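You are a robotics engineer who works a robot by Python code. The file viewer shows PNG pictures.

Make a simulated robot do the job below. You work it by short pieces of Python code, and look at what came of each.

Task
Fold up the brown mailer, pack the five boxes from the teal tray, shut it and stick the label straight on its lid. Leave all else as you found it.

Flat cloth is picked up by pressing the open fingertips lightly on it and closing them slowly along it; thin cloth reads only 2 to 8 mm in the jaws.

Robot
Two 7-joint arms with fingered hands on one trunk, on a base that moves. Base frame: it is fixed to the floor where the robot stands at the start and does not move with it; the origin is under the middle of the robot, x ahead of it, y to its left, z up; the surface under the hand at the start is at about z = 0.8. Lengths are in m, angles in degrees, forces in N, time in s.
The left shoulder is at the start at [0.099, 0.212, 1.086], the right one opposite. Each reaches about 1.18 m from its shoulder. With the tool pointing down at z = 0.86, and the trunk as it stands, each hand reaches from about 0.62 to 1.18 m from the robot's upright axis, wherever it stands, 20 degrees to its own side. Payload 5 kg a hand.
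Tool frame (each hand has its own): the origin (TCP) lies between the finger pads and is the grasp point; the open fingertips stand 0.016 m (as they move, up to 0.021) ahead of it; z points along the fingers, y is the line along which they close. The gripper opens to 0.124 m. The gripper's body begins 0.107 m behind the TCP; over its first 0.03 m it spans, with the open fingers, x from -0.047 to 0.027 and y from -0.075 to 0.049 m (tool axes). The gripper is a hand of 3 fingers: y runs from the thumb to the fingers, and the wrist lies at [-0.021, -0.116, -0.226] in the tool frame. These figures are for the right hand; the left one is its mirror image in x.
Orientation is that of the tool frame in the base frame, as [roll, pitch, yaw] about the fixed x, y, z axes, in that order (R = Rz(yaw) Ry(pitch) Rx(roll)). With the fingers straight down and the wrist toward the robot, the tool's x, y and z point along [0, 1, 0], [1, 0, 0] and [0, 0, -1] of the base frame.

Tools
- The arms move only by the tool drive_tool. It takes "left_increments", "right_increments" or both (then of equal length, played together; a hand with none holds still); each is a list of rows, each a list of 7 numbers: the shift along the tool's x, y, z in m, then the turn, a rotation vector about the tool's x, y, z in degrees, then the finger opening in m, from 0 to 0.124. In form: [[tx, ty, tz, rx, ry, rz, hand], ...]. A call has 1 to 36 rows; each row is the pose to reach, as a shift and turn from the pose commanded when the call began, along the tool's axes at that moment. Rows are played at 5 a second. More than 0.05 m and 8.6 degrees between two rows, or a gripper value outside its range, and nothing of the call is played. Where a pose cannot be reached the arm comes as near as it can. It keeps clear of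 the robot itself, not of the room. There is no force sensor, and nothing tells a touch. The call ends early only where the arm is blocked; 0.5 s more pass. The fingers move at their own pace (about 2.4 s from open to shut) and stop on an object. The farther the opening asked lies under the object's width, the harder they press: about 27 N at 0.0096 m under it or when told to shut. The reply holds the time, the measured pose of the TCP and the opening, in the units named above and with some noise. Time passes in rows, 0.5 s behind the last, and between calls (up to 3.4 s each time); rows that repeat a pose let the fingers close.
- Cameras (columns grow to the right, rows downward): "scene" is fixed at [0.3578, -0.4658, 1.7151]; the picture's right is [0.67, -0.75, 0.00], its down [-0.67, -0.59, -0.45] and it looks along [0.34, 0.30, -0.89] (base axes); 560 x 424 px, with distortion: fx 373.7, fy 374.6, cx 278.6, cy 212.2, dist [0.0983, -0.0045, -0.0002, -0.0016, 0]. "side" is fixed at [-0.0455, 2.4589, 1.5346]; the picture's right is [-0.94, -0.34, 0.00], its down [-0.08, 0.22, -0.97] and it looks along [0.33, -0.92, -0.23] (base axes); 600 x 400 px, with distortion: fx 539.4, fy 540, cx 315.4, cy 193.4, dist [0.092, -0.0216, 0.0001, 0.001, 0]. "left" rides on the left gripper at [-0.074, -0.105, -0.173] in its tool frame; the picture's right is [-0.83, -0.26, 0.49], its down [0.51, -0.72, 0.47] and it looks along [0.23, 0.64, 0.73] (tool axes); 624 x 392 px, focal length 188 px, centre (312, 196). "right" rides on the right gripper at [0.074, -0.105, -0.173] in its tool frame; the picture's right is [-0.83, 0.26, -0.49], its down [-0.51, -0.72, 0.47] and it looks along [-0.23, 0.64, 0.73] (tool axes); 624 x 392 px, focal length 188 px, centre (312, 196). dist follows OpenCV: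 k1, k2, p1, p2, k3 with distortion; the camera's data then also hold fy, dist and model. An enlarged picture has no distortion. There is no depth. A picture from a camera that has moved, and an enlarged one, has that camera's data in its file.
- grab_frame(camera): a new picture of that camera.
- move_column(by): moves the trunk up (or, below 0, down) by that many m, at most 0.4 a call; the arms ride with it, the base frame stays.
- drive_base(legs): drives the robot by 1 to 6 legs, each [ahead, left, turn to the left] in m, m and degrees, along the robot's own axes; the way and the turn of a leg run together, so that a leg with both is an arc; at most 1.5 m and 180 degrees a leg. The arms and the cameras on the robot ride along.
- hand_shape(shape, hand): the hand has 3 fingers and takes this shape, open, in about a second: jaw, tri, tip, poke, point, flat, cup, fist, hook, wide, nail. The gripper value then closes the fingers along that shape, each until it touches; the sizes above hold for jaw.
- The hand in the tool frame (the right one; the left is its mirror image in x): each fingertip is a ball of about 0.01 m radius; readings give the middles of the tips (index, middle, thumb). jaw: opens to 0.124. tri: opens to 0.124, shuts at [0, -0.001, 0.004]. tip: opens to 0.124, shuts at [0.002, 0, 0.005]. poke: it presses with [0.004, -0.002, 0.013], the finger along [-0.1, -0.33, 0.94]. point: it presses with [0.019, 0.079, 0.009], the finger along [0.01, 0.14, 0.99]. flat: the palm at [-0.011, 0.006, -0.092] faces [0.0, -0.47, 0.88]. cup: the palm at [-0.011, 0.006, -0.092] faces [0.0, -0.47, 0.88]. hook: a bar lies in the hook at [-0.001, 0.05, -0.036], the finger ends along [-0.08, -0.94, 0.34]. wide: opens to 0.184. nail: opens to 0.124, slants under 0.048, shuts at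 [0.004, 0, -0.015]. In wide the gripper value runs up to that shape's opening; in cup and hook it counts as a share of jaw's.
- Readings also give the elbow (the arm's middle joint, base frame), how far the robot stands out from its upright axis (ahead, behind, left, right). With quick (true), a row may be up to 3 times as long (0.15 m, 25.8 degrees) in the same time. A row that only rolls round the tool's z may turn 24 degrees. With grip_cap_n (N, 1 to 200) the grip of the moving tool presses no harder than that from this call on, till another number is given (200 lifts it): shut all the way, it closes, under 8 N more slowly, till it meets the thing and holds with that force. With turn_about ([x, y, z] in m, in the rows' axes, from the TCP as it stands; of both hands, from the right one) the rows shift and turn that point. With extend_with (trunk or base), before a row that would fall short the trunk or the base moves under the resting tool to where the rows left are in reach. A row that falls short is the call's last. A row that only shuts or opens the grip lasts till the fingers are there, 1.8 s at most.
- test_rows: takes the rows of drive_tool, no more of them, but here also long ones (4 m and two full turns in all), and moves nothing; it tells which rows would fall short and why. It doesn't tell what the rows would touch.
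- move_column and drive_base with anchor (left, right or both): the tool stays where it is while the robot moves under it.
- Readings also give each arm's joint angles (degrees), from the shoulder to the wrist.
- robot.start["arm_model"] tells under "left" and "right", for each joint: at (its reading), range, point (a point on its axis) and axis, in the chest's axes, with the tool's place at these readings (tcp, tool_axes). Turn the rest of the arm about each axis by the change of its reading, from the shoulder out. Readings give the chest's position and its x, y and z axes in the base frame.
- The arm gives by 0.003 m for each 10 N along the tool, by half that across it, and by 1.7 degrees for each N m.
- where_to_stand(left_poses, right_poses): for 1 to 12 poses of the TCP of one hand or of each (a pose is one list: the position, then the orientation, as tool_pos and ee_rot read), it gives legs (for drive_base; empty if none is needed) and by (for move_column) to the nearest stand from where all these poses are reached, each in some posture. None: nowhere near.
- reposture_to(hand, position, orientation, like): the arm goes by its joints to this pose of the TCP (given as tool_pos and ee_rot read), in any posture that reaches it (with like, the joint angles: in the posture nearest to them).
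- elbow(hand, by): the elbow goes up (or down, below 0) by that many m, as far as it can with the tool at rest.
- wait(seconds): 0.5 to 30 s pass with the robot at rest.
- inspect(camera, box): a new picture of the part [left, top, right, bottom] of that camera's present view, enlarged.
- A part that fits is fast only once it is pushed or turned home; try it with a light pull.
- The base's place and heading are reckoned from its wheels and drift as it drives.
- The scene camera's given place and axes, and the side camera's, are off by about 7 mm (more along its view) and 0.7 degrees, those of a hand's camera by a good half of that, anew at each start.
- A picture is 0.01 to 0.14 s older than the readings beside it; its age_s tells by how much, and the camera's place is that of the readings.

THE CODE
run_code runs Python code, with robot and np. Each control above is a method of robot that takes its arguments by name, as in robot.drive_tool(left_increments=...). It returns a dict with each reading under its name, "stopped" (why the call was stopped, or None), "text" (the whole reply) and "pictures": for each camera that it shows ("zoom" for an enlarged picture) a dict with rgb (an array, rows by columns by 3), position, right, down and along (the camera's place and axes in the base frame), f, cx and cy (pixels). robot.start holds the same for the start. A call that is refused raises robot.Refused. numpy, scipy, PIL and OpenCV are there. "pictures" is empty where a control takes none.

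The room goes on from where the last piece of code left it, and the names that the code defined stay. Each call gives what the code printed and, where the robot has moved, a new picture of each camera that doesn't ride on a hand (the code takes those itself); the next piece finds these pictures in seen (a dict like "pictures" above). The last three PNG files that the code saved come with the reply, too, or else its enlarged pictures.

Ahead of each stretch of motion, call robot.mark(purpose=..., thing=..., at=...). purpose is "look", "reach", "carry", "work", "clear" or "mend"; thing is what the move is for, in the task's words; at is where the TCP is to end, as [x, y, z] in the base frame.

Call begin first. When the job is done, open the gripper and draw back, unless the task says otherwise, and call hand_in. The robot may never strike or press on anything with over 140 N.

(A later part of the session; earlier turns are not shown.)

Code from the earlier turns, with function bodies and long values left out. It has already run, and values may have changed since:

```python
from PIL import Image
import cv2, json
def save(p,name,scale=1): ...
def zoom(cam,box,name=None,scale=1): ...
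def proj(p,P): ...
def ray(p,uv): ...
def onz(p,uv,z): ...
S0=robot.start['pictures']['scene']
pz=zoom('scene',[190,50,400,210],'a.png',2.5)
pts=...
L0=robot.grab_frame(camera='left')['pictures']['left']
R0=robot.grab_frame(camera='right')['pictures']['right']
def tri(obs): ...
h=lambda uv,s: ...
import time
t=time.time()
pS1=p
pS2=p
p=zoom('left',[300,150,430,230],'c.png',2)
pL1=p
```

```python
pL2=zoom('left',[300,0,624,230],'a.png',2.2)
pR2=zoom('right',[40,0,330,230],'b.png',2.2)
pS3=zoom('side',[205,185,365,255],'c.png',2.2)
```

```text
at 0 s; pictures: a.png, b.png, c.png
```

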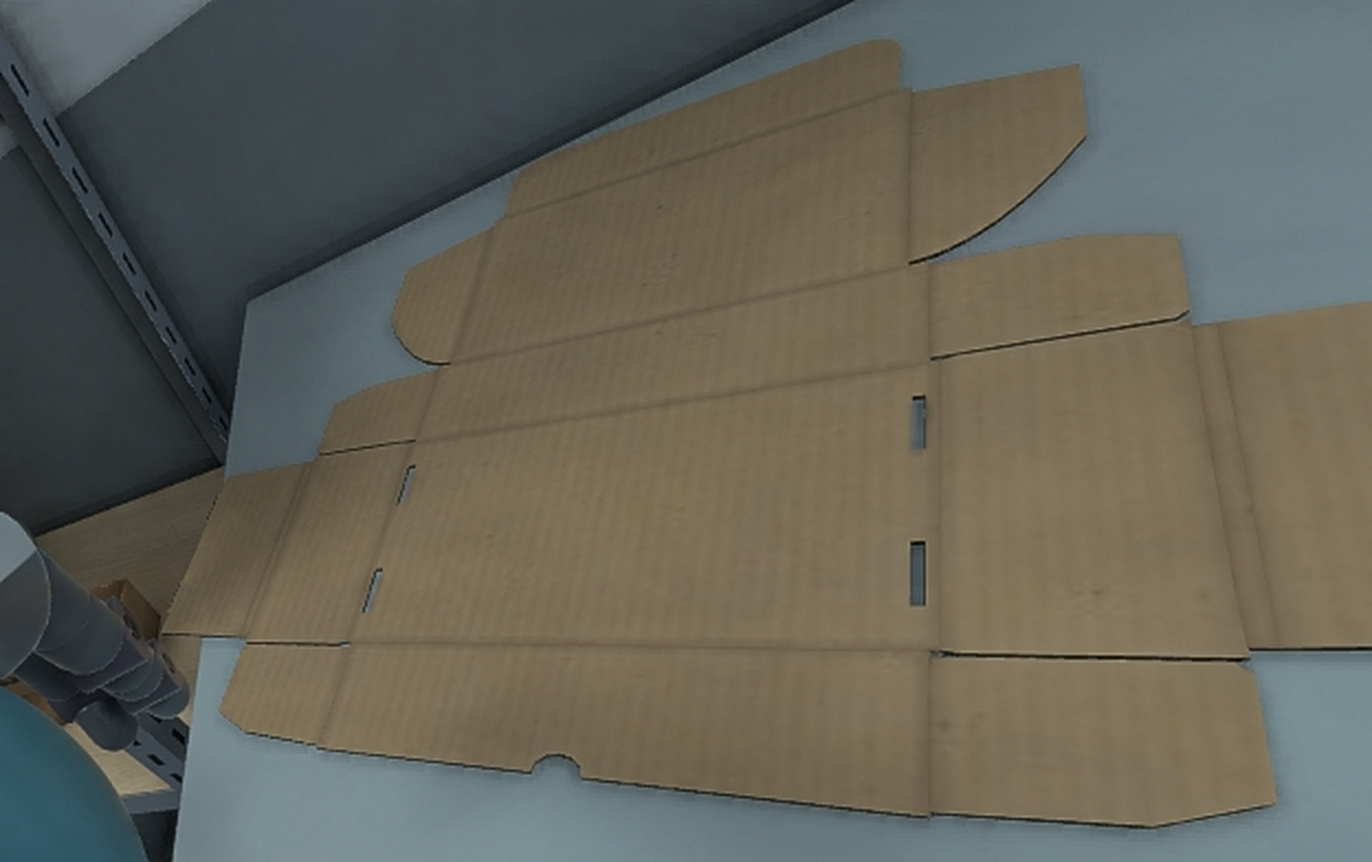

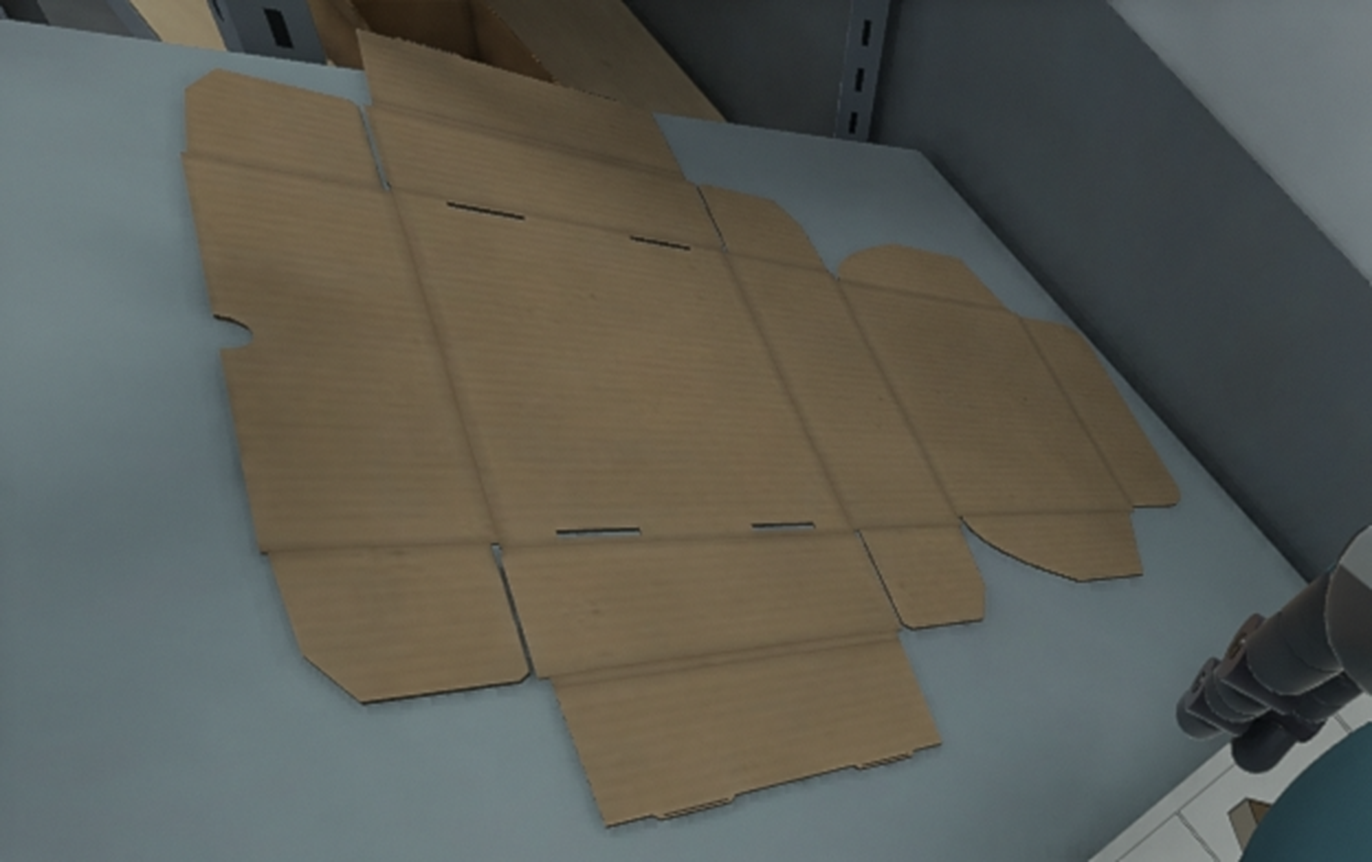

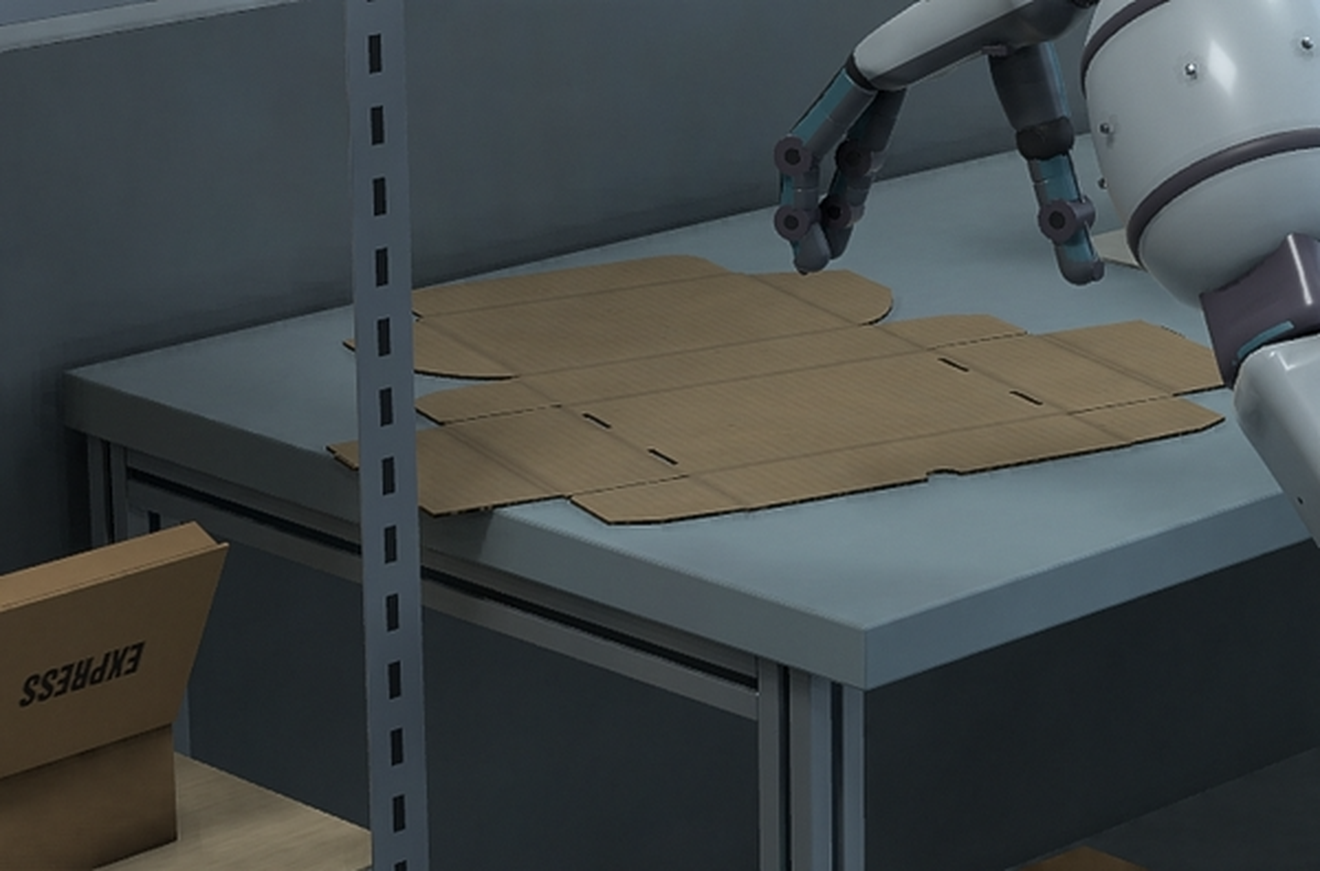

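```python
from scipy.spatial.transform import Rotation as Rot
from scipy.optimize import least_squares
def Rm(rpy): return Rot.from_euler('xyz',rpy,degrees=True).as_matrix()
CAL={c:np.zeros(6) for c in ('scene','side','left','right')}
def fix(p,cam,c=None):
    c=CAL[cam] if c is None else c
    B=np.stack([p['right'],p['down'],p['along']],1)
    U,_,Vt=np.linalg.svd(B);B=U@Vt
    B2=B@Rot.from_rotvec(c[3:]).as_matrix()
    q=dict(p);q['position']=p['position']+B@c[:3];q['right'],q['down'],q['along']=B2.T
    return q
OBS=[]
def ob(name,cam,p,uv,s): OBS.append((name,cam,p,h(uv,s)))
sc={'L1a':(281,324),'L1b':(350,316),'L2a':(459,302),'L2b':(527,295),'R1a':(333,738),'R1b':(409,729),'R2a':(529,713),'R2b':(604,705),
 'fwL':(86,346),'fwR':(118,774),'nL':(99,527),'nR':(102,567),'dRb':(1135,750),'dRa':(1000,767),'eBR':(808,835),'iLF':(223,99),'dLb':(958,159),'eFL':(110,219),'tFL':None}
for k,v in sc.items():
    if v: ob(k,'scene',pz,v,2.5)
for k,v in {'L1a':(366,613),'L1b':(379,569),'L2a':(400,504),'L2b':(412,466),'R1a':(917,605),'R1b':(918,541),'R2a':(918,450),'R2b':(919,396),
 'fwL':(317,746),'fwR':(929,816),'nL':(531,771),'nR':(581,777),'dRb':(1079,65),'dRa':(1086,137),'eBR':(1177,234),'iLF':(163,633),'dLb':(407,270),'eFL':(220,711),'tBL':(247,303),'eFR':(1276,803)}.items(): ob(k,'left',pL2,v,2.2)
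for k,v in {'L1a':(447,203),'L1b':(524,217),'L2a':(631,237),'L2b':(690,248),'R1a':(557,534),'R1b':(640,531),'R2a':(752,526),'R2b':(815,524),
 'fwL':(181,152),'fwR':(260,551),'nL':(213,315),'nR':(220,350),'dRb':(1142,574),'dRa':(1080,580),'eBR':(984,619),'iLF':(357,30),'dLb':(960,257),'eFL':(216,69),'tBL':(918,150),'eFR':(362,701),'iRF':(607,825),'iRB':(941,743)}.items(): ob(k,'right',pR2,v,2.2)
for k,v in {'L1a':(854,588),'L1b':(802,557),'L2a':(712,510),'L2b':(661,481),'iLF':(341,695),'dLb':(146,327),'eFL':(711,711),'fwL':(1008,685)}.items(): ob(k,'side',pS1,v,2)
for k,v in {'R1a':(659,414),'R1b':(607,389),'R2a':(516,350),'R2b':(467,325),'nL':(441,556),'nR':(509,544),'fwR':(832,488),'eFR':(1013,438),'dRb':(287,156),'eBR':(556,242),'iRB':(851,253)}.items(): ob(k,'side',pS2,v,2)
ob('tBL','side',pS3,(65,372),2.2);ob('tFL','side',pS3,(866,629),2.2)
ob('tBL','scene',S0,(333,39),1);ob('tFL','scene',S0,(137.5,100),1); ob('tFL','left',L0,(592,586),2) if False else None
names=sorted({o[0] for o in OBS})
def run_ba(known={}):
    X0={}
    for n in names:
        X0[n]=tri([(o[2],o[3]) for o in OBS if o[0]==n])[0]
    cams=list(CAL)
    def res(x):
        C={c:x[6*i:6*i+6] for i,c in enumerate(cams)};zt=x[24]
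        X={n:x[25+3*i:28+3*i] for i,n in enumerate(names)}
        r=[]
        for n,c,p,uv in OBS:
            sig=0.6
            r+=list((proj(fix(p,c,C[c]),X[n])[0]-uv)/sig)
        for P,c,p,uv,sig in KOBS:
            r+=list((proj(fix(p,c,C[c]),P)[0]-uv)/sig)
        for c in cams:
            k=1 if c in('scene','side') else 0.55
            r+=list(C[c][:3]/(np.array([0.004,0.004,0.007])*k))+list(C[c][3:]/(np.radians(0.45)*k))
        for n in names:
            if n[0] in 'LR': r.append((X[n][2]-zt-0.003)/0.0003)
            if n[0]=='t': r.append((X[n][2]-zt)/0.001)
        r.append((zt-0.8)/0.01)
        return np.array(r)
    x0=np.concatenate([np.zeros(24),[0.8]]+[X0[n] for n in names])
    s=least_squares(res,x0,loss='soft_l1',x_scale=0.01)
    J=s.jac;cov=np.linalg.inv(J.T@J)
    for i,c in enumerate(cams): CAL[c]=s.x[6*i:6*i+6];print(c,CAL[c][:3],np.degrees(CAL[c][3:]))
    print('table',s.x[24],np.sqrt(cov[24,24]),'cost',s.cost,len(s.fun))
    X={n:s.x[25+3*i:28+3*i] for i,n in enumerate(names)}
    for i,n in enumerate(names): print(n,X[n],np.sqrt(np.diag(cov)[25+3*i:28+3*i]))
    for i,o in enumerate(OBS):
        if np.abs(s.fun[2*i:2*i+2]).max()>2.5: print('out',o[0],o[1],s.fun[2*i:2*i+2])
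    return X
KOBS=[]
X=run_ba()
```

```text
scene [ 0.0027  0.0032 -0.0012] [0.3189 0.429  0.5988]
side [-0.0014 -0.0025  0.0016] [-0.0904 -0.2715  0.1869]
left [-0.0002  0.0037 -0.0023] [-0.6494  0.0895 -0.245 ]
right [ 0.0002 -0.0011  0.0043] [ 0.1607 -0.0626  0.4516]
table 0.8026056298655337 0.002973611312569935 cost 29.070670329727477 201
L1a [0.9156 0.2113 0.8055] [0.0031 0.0021 0.003 ]
L1b [0.9404 0.1893 0.8056] [0.0031 0.0021 0.003 ]
L2a [0.9816 0.1554 0.8056] [0.0032 0.0021 0.003 ]
L2b [1.0066 0.1338 0.8056] [0.0033 0.0021 0.003 ]
R1a [0.7575 0.0257 0.8056] [0.0029 0.0019 0.003 ]
R1b [0.7826 0.0039 0.8056] [0.003  0.0019 0.003 ]
R2a [ 0.8238 -0.0299  0.8056] [0.0031 0.002  0.003 ]
R2b [ 0.8487 -0.052   0.8057] [0.0031 0.002  0.003 ]
dLb [1.2174 0.0325 0.8054] [0.0038 0.0024 0.0032]
dRa [ 0.937  -0.2033  0.8048] [0.0034 0.0023 0.0032]
dRb [ 0.9826 -0.2425  0.8056] [0.0035 0.0024 0.0032]
eBR [ 0.8556 -0.1628  0.8055] [0.0032 0.0021 0.0031]
eFL [0.909  0.3217 0.8046] [0.0031 0.0022 0.0029]
eFR [0.6471 0.0139 0.805 ] [0.0029 0.0019 0.0029]
fwL [0.8459 0.2746 0.8042] [0.003  0.0021 0.0029]
fwR [0.6832 0.0839 0.8051] [0.0029 0.0019 0.0029]
iLF [1.005  0.34   0.8044] [0.0032 0.0023 0.0029]
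iRB [ 0.7588 -0.1817  0.8052] [0.0031 0.0021 0.0031]
code8:56: RuntimeWarning: invalid value encountered in sqrt
  for i,n in enumerate(names): print(n,X[n],np.sqrt(np.diag(cov)[25+3*i:28+3*i]))
iRF [ 0.5321 -0.2007  1.181 ] [nan nan nan]
nL [0.7716 0.1876 0.8047] [0.0029 0.002  0.0029]
nR [0.7567 0.1705 0.8049] [0.0029 0.002  0.0029]
tBL [1.3522 0.1432 0.8025] [0.0041 0.0027 0.0032]
tFL [0.7169 0.4337 0.801 ] [0.0031 0.0037 0.0031]
out fwL scene [-0.3353 -2.7788]
at 0 s; pictures: none, as the robot has not moved
```

```python
from PIL import ImageDraw
ZT=0.802
def frame(c,deg):
    a=np.radians(deg);T=np.eye(4);T[:3,:3]=[[np.cos(a),-np.sin(a),0],[np.sin(a),np.cos(a),0],[0,0,1]];T[:3,3]=c;return T
def ap(T,P): P=np.array(P,float); return P@T[:3,:3].T+T[:3,3]
def inv(T): return np.linalg.inv(T)
BF=frame([0.8821,0.0797,ZT],-40.4)
def ortho(p,T,ur,vr,z,res=0.0005,grid=0.05,name=None):
    us=np.arange(ur[1],ur[0],-res);vs=np.arange(vr[1],vr[0],-res)
    U,V=np.meshgrid(us,vs,indexing='ij')
    P=ap(T,np.stack([U.ravel(),V.ravel(),np.full(U.size,z)],1))
    uv=proj(p,P).astype(np.float32)
    bad=((P-p['position'])@p['along'])<=0.01; uv[bad]=-10
    im=cv2.remap(p['rgb'],uv[:,0].reshape(U.shape),uv[:,1].reshape(U.shape),cv2.INTER_CUBIC)
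    im=Image.fromarray(im)
    if grid:
        d=ImageDraw.Draw(im,'RGBA')
        for u in np.arange(np.ceil(ur[0]/grid)*grid,ur[1],grid):
            y=(ur[1]-u)/res;d.line([(0,y),(im.width,y)],fill=(255,255,0,60));d.text((2,y),'%.3f'%u,fill=(255,255,0,255))
        for v in np.arange(np.ceil(vr[0]/grid)*grid,vr[1],grid):
            x=(vr[1]-v)/res;d.line([(x,0),(x,im.height)],fill=(255,255,0,60));d.text((x,2),'%.3f'%v,fill=(255,255,0,255))
    if name: im.save(name)
    return im
ortho(fix(pz,'scene'),BF,(-0.2,0.45),(-0.32,0.32),0.0035,name='a.png')
for k,v in pts.items(): print(k,ap(inv(BF),onz(fix(pz,'scene'),h(v,2.5),ZT+0.0035))[0])
for k,v in {'iRF':(607,825),'iRB':(941,743),'spineF1':(536,677),'spineF2':(555,684),'tab1a':(659,819),'tab1b':(732,801),'tab2a':(862,768),'tab2b':(912,755)}.items(): print(k,ap(inv(BF),onz(fix(pR2,'right'),h(v,2.2),ZT+0.0035))[0])
for k,v in {'sp1':(1247,649),'sp2':(1278,648),'side':(941,652),'slotRo':(925,604),'slotRi':(910,604),'ear':(932,655)}.items(): print(k,ap(inv(BF),onz(fix(pL2,'left'),h(v,2.2),ZT+0.0035))[0])
ortho(fix(S0,'scene'),np.eye(4),(0.0,1.5),(-1.0,0.7),ZT,res=0.0015,grid=0.1,name='b.png')
```

```text
base FL [-0.0828  0.1252  0.0035]
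base BL [0.0831 0.1252 0.0035]
base BR [ 0.083  -0.1259  0.0035]
base FR [-0.0832 -0.1267  0.0035]
front top L [-0.1531  0.121   0.0035]
front top R [-0.1533 -0.1267  0.0035]
back top L [0.1559 0.1183 0.0035]
back top R [ 0.1558 -0.1205  0.0035]
lid end L [0.3156 0.1164 0.0035]
lid end R [ 0.3146 -0.1171  0.0035]
tuck L [0.3821 0.1004 0.0035]
tuck R [ 0.3788 -0.1029  0.0035]
sideL top F [-0.082   0.1994  0.0035]
sideL top B [0.0835 0.1995 0.0035]
innerL F [-0.075   0.2769  0.0035]
innerL B [0.076  0.277  0.0035]
sideR top F [-0.0832 -0.2026  0.0035]
earFR tip [-0.1182 -0.2028  0.0035]
earBR tip [ 0.136  -0.2027  0.0035]
earBL tip [0.1379 0.2011 0.0035]
earFL tip [-0.1371  0.2022  0.0035]
slotL1a [-0.06    0.1212  0.0035]
slotL1b [-0.0266  0.1213  0.0035]
slotL2a [0.0265 0.1225 0.0035]
slotL2b [0.0596 0.1215 0.0035]
slotR1a [-0.06   -0.1217  0.0035]
slotR1b [-0.0265 -0.1219  0.0035]
slotR2a [ 0.0267 -0.1212  0.0035]
slotR2b [ 0.06   -0.1219  0.0035]
dustR a [ 0.2253 -0.1803  0.0035]
dustR b [ 0.2856 -0.1804  0.0035]
dustR c [ 0.3069 -0.1182  0.0035]
dustL a [0.2233 0.1807 0.0035]
dustL b [0.2861 0.1804 0.0035]
dustL c [0.3067 0.1191 0.0035]
iRF [-0.0754 -0.2792  0.0035]
iRB [ 0.0752 -0.2793  0.0035]
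spineF1 [-0.0835 -0.2021  0.0035]
spineF2 [-0.078  -0.207   0.0035]
tab1a [-0.0578 -0.2823  0.0035]
tab1b [-0.0295 -0.2825  0.0035]
tab2a [ 0.0303 -0.2823  0.0035]
tab2b [ 0.0573 -0.2821  0.0035]
sp1 [-0.0796 -0.2017  0.0035]
sp2 [-0.079  -0.2079  0.0035]
side [-0.0827 -0.1289  0.0035]
slotRo [-0.0593 -0.1243  0.0035]
slotRi [-0.0592 -0.1198  0.0035]
ear [-0.0841 -0.1263  0.0035]
at 0 s; pictures: a.png, b.png
```

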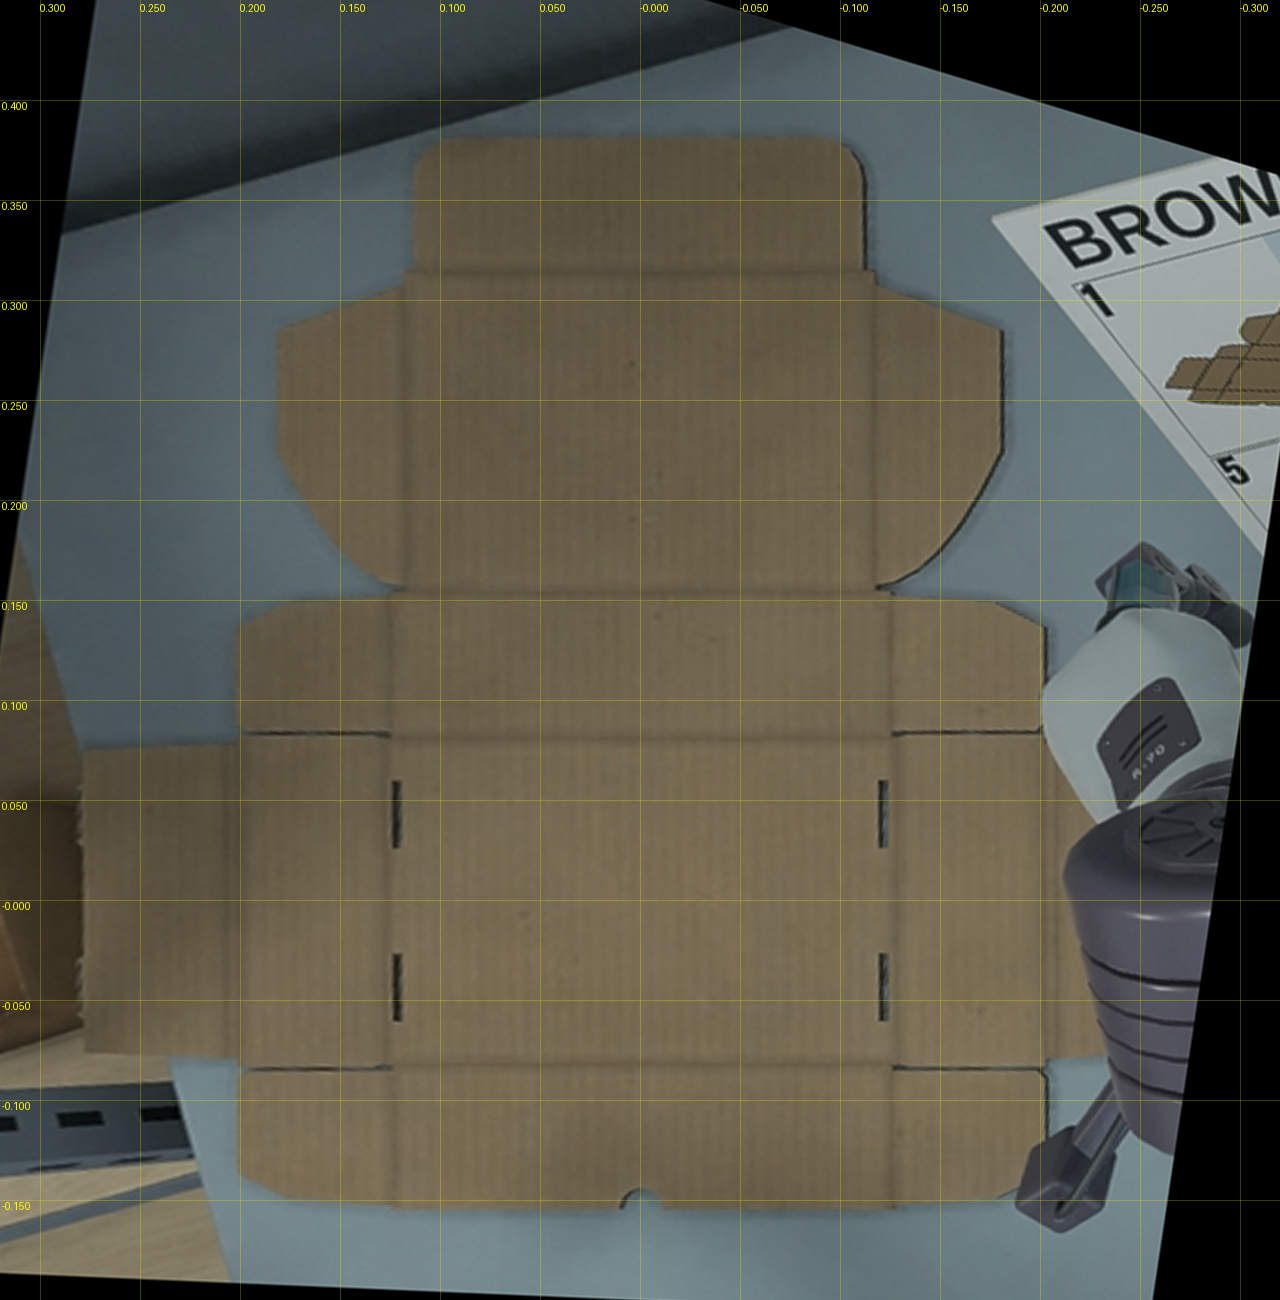

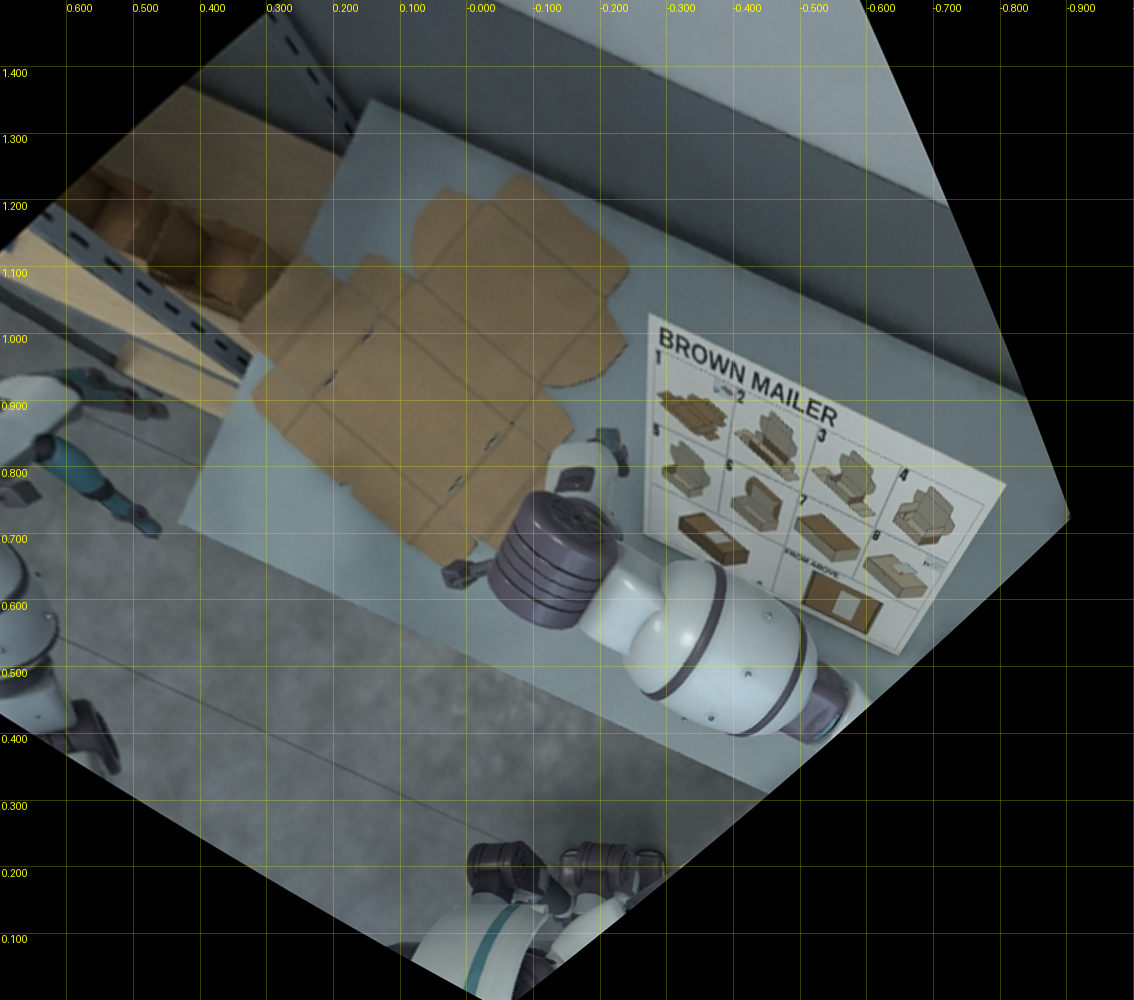

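```python
pH1=zoom('side',[290,140,370,210],'a.png',2)
pH2=zoom('left',[250,130,360,330],'b.png',2)
pH3=zoom('scene',[60,0,200,110],'c.png',2)
```

```text
at 0 s; pictures: a.png, b.png, c.png
```

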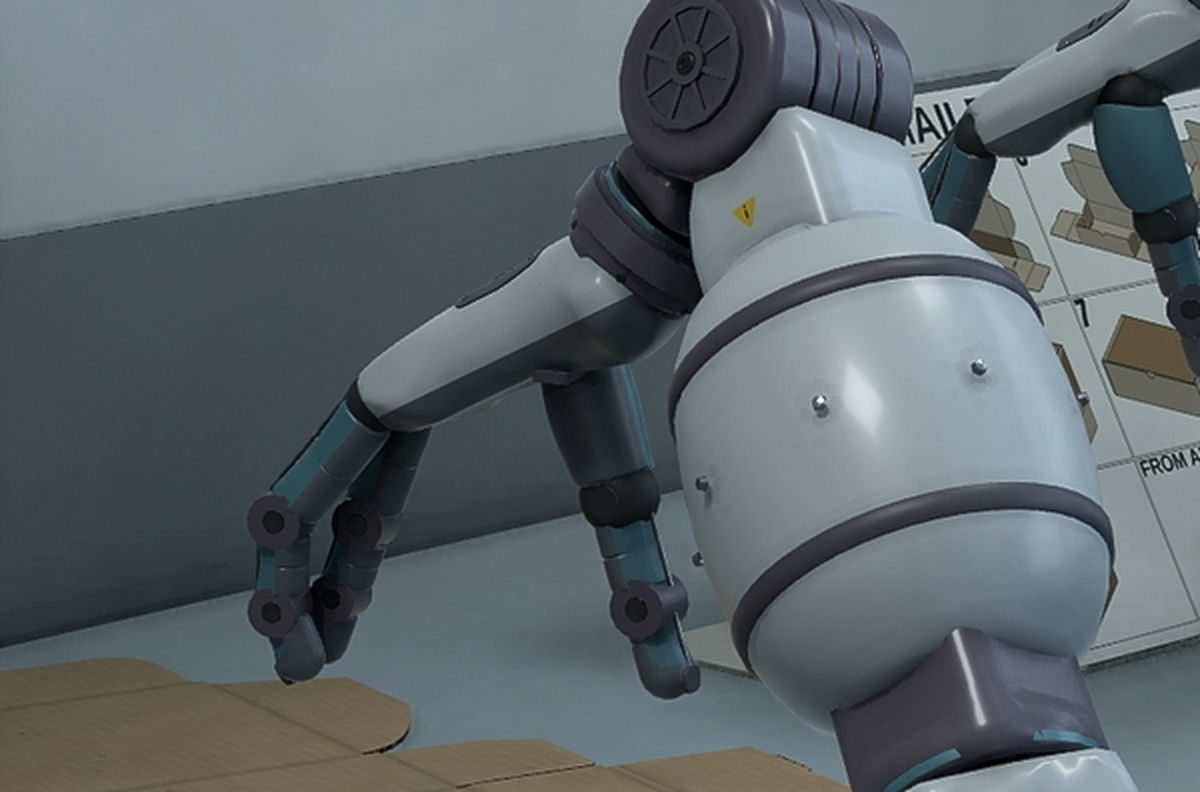

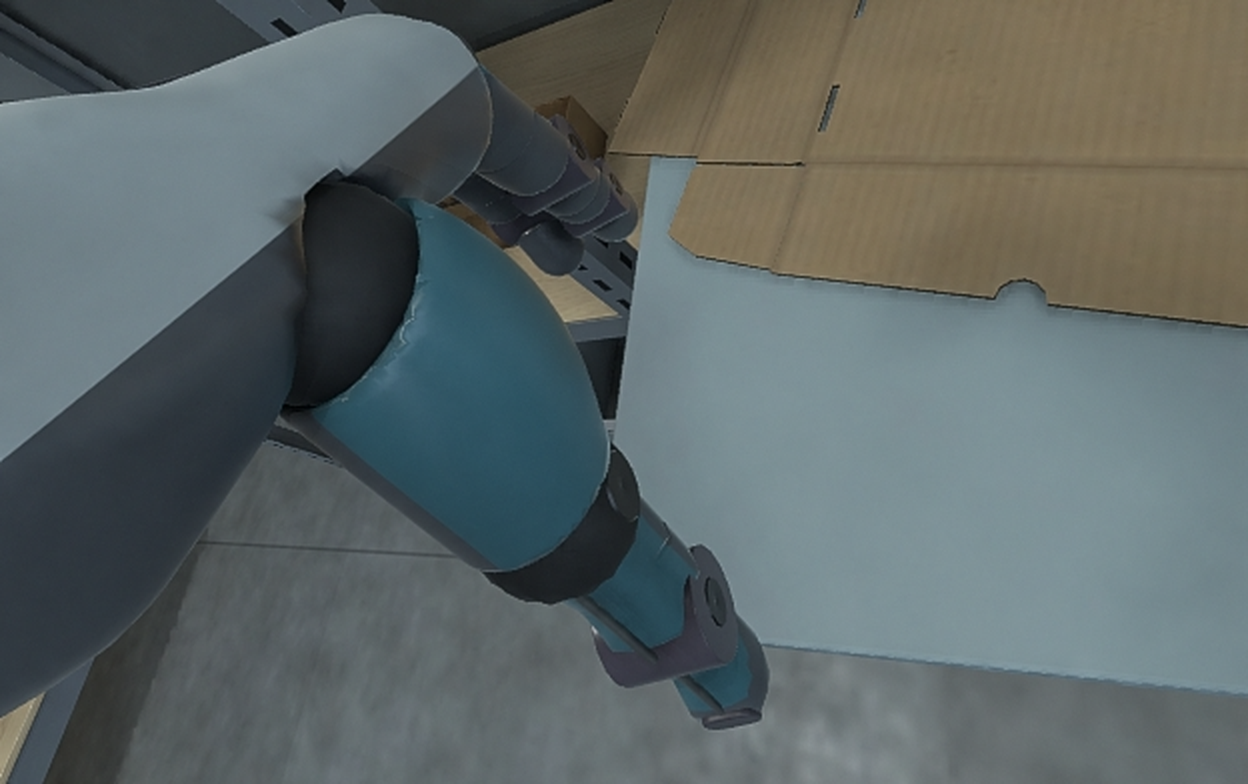

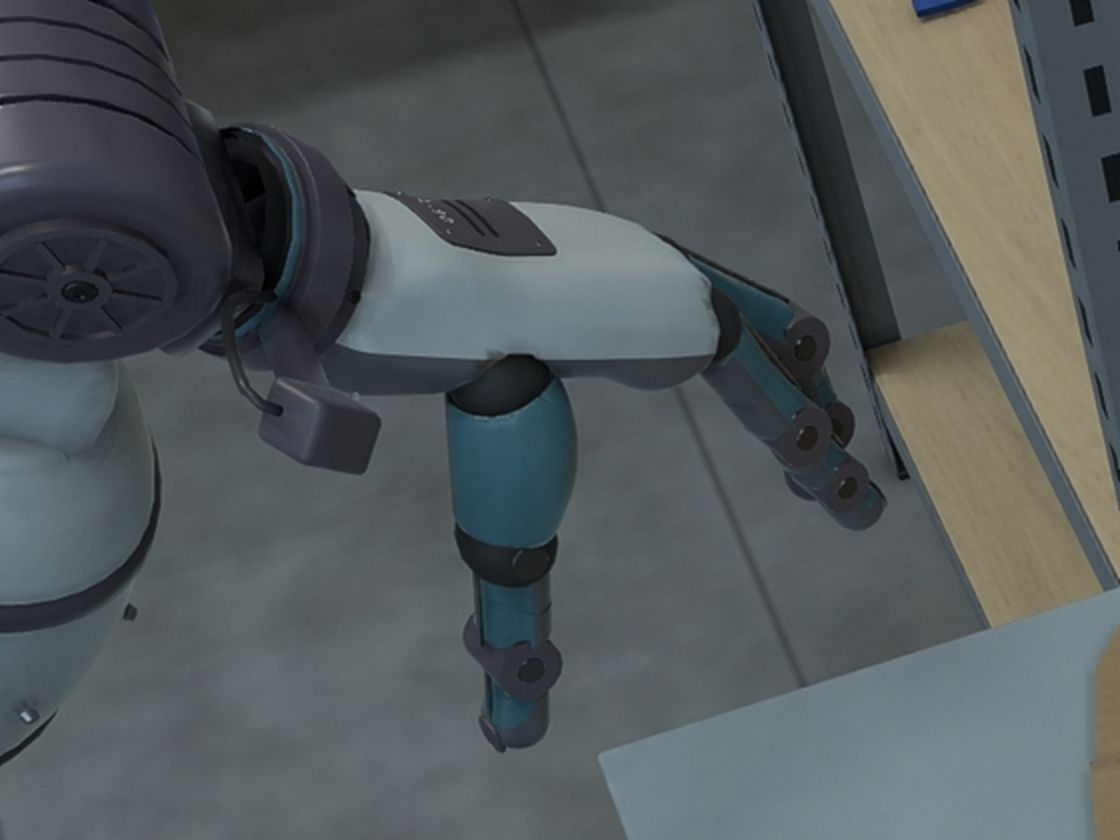

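```python
def Tof(r,hand):
    T=np.eye(4);T[:3,:3]=Rm(r[hand+'_ee_rot']);T[:3,3]=r[hand+'_tool_pos'];return T
st=robot.start
TL0=Tof(st,'left');TR0=Tof(st,'right')
ft=ap(TL0,st['left_fingertips'])
for p,c in ((pH1,'side'),(pH3,'scene'),(pH2,'left')): print(c,(proj(fix(p,c),ft)+0.5)*2-0.5)
OBS=[o for o in OBS if o[0]!='iRF'];names=sorted({o[0] for o in OBS})
KOBS=[(ft[2],'side',pH1,h((664,673),2),1.5),(ft[1],'side',pH1,h((300,656),2),1.5),(ft[2],'scene',pH3,h((522,722),2),2),(ft[0],'scene',pH3,h((857,503),2),2),(ft[1],'left',pH2,h((552,246),2),2)]
X=run_ba()
f=lambda p,c:fix(p,c)
for n,a,b in [('thumbIP',(634,610),(531,669)),('thumbMCP',(618,500),(508,556)),('thumbbase',(590,370),(505,385)),('idxPIP',(355,522),(806,435)),('idxDIP',(332,598),(847,486)),('midPIP',(272,521),(805,348)),('wrist',(750,70),(100,200))]:
    P,e=tri([(f(pH1,'side'),h(a,2)),(f(pH3,'scene'),h(b,2))]);print(n,ap(inv(TL0),P),np.round(e,4))
```

```text
side [[318.9904 648.3172]
 [297.0913 664.619 ]
 [661.7336 680.3039]]
scene [[860.2613 507.4421]
 [812.5411 476.4319]
 [520.7081 719.1825]]
left [[614.1963 214.7881]
 [558.5646 252.2787]
 [715.9798 660.9973]]
scene [ 0.0037  0.0022 -0.0012] [0.2062 0.3803 0.6396]
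side [-0.0018 -0.0009 -0.0003] [-0.1216 -0.2823  0.1767]
left [0.0003 0.0053 0.0003] [-0.6255  0.0946 -0.256 ]
right [-0.0008 -0.0006  0.0059] [ 0.0902 -0.0935  0.4334]
table 0.7994584057503934 0.0009895506569514336 cost 31.493907414694874 209
L1a [0.9163 0.2122 0.8024] [0.001  0.0012 0.001 ]
L1b [0.9412 0.1901 0.8025] [0.001  0.0012 0.001 ]
L2a [0.9825 0.1561 0.8024] [0.0011 0.0013 0.001 ]
L2b [1.0075 0.1345 0.8025] [0.0012 0.0013 0.001 ]
R1a [0.7581 0.0264 0.8025] [0.0009 0.0012 0.001 ]
R1b [0.7833 0.0045 0.8025] [0.001  0.0012 0.001 ]
R2a [ 0.8245 -0.0294  0.8025] [0.0011 0.0013 0.001 ]
R2b [ 0.8495 -0.0515  0.8026] [0.0011 0.0014 0.001 ]
dLb [1.2187 0.0328 0.802 ] [0.0017 0.0018 0.0013]
dRa [ 0.938  -0.2033  0.8014] [0.0015 0.0017 0.0015]
dRb [ 0.9837 -0.2426  0.8022] [0.0015 0.0019 0.0013]
eBR [ 0.8564 -0.1626  0.8022] [0.0013 0.0016 0.0012]
eFL [0.9097 0.3226 0.8016] [0.001  0.0012 0.001 ]
eFR [0.6475 0.0146 0.802 ] [0.001  0.0012 0.001 ]
fwL [0.8466 0.2755 0.8012] [0.0009 0.0011 0.0009]
fwR [0.6837 0.0848 0.8021] [0.0009 0.0011 0.001 ]
iLF [1.0058 0.3409 0.8014] [0.0011 0.0013 0.001 ]
iRB [ 0.7595 -0.1815  0.8019] [0.0012 0.0017 0.0012]
nL [0.7721 0.1885 0.8017] [0.0009 0.0011 0.0009]
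nR [0.7573 0.1714 0.8019] [0.0009 0.0011 0.0009]
tBL [1.3536 0.1437 0.7992] [0.0021 0.0021 0.0013]
tFL [0.7173 0.435  0.7981] [0.0015 0.003  0.0014]
out fwL scene [-0.2889 -2.67  ]
thumbIP [-0.0054 -0.0614 -0.0185] [0.0029 0.0029]
thumbMCP [-0.0065 -0.0534 -0.0612] [0.0019 0.0019]
thumbbase [-0.01   -0.0364 -0.1129] [0.0032 0.0032]
idxPIP [-0.0167  0.0575 -0.0419] [0.0021 0.0021]
idxDIP [-0.0149  0.0671 -0.0116] [0.0014 0.0014]
midPIP [ 0.0102  0.0821 -0.0465] [0.0015 0.0015]
wrist [-0.001  -0.1098 -0.2267] [0.0068 0.0068]
at 0 s; pictures: none, as the robot has not moved
```

```python
ZT=0.7995
sl=np.array([X[k] for k in ('L1a','L1b','L2a','L2b','R1a','R1b','R2a','R2b')]);c=sl.mean(0)
BF=frame([c[0],c[1],ZT],-40.4);print(c)
d=X['tBL']-X['tFL'];print(np.degrees(np.arctan2(d[1],d[0])),np.linalg.norm(d))
TF=frame([0.7173,0.435,ZT],-24.6)
tf=lambda P:ap(inv(TF),P)
SD0=robot.start['pictures']['side']
def vline(obs):
    A=[];b=[]
    for p,uv in obs:
        d=ray(p,uv)[0];n=np.array([-d[1],d[0]]);n/=np.linalg.norm(n);A.append(n);b.append(n@p['position'][:2])
    return np.linalg.lstsq(np.array(A),np.array(b),rcond=None)[0]
P=vline([(f(pz,'scene'),h((150,100),2.5)),(f(pS3,'side'),h((388,410),2.2)),(f(L0,'left'),h((290,110),2))]);print('post',P,tf([*P,0.8]))
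print('table front pt',tf(onz(f(S0,'scene'),(256,423),ZT)))
print('board BL',tf(onz(f(S0,'scene'),(305,238),ZT)),'BR',tf(onz(f(S0,'scene'),(392,407),ZT)))
P,e=tri([(f(pz,'scene'),h((1256,728),2.5)),(f(R0,'right'),h((822,262),2))]);print('board TL',P,tf(P),e)
pT=zoom('side',[400,160,460,200],'a.png',2)
print('blank in TF',tf(BF[:3,3]))
print('robot in TF',tf([0,0,0.8]))
```

```text
[0.8828 0.0804 0.8025]
-24.598909166102807 0.6997259741762657
post [1.0032 0.3979] [0.2754 0.0852 0.0005]
table front pt [[-0.002  -0.9767  0.    ]]
board BL [[ 0.2768 -0.6456  0.    ]] BR [[ 0.2727 -1.0678  0.    ]]
board TL [ 0.8337 -0.3329  1.0666] [ 0.4256 -0.6498  0.2671] [0.0008795127521252871, 0.0008795127521251647]
blank in TF [ 0.2982 -0.2535  0.    ]
robot in TF [-0.4711 -0.6941  0.0005]
at 0 s; pictures: a.png
```

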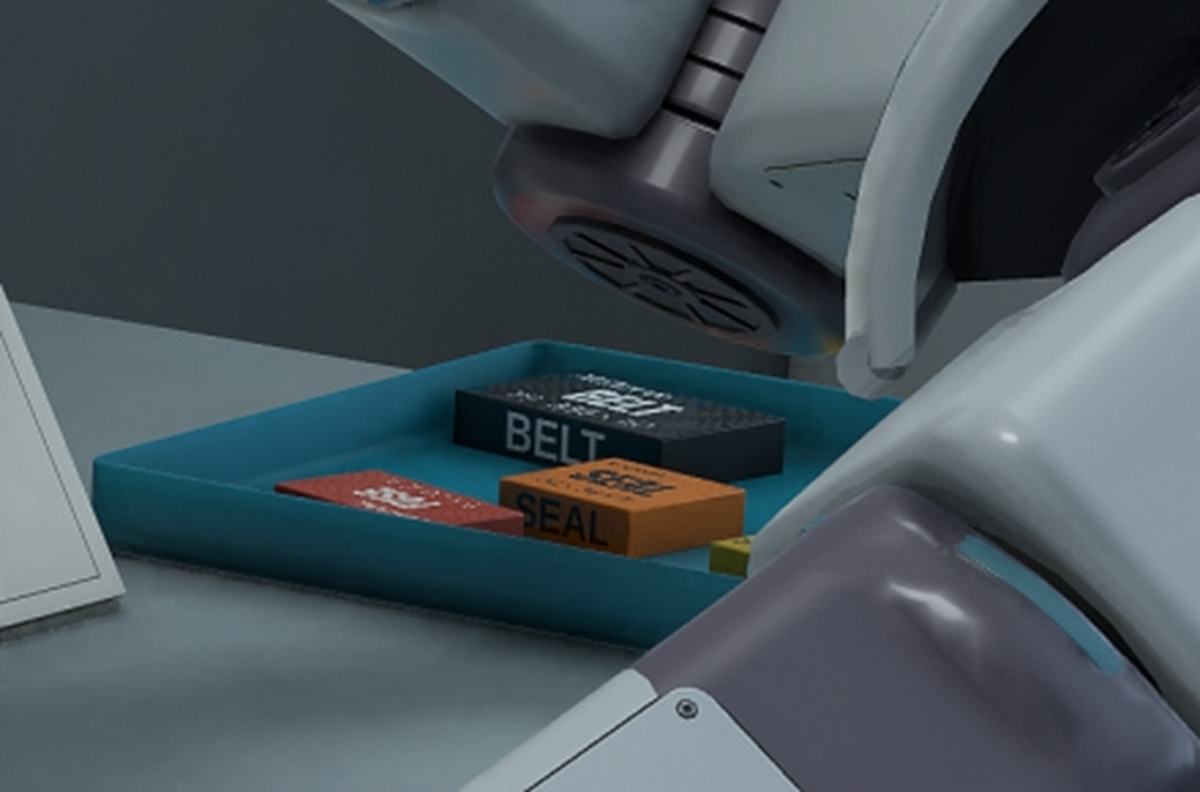

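```python
for k,uv,z in [('tray corner near-back bottom',(97,548),0),('tray near side',(645,648),0),('tray far-back top',(540,341),0.03),('near-back top',(94,460),0.03),('belt a',(455,392),0.03),('belt b',(662,440),0.03),('belt c',(785,420),0.03),('seal',(630,503),0.03),('tab right edge',(200,338),0),('board BR',(124,595),0)]:
    print(k,tf(onz(f(pT,'side'),h(uv,2),ZT+z))[0])
print('dark thing',tf(onz(f(S0,'scene'),(545,412),ZT)))
p=zoom('right',[400,250,624,392],'a.png',2)
p=zoom('side',[0,0,260,200],'b.png',2)
p=zoom('side',[280,190,520,400],'c.png',2)
```

```text
tray corner near-back bottom [ 0.3207 -1.1258  0.    ]
tray near side [ 0.1278 -1.1285  0.    ]
tray far-back top [ 0.3155 -1.3577  0.03  ]
near-back top [ 0.3156 -1.1153  0.03  ]
belt a [ 0.2915 -1.2736  0.03  ]
belt b [ 0.2063 -1.2579  0.03  ]
belt c [ 0.1947 -1.3086  0.03  ]
seal [ 0.1652 -1.1762  0.03  ]
tab right edge [ 0.479  -1.4067  0.    ]
board BR [ 0.2781 -1.0797  0.    ]
dark thing [[ 0.5545 -1.1934  0.    ]]
at 0 s; pictures: a.png, b.png, c.png
```

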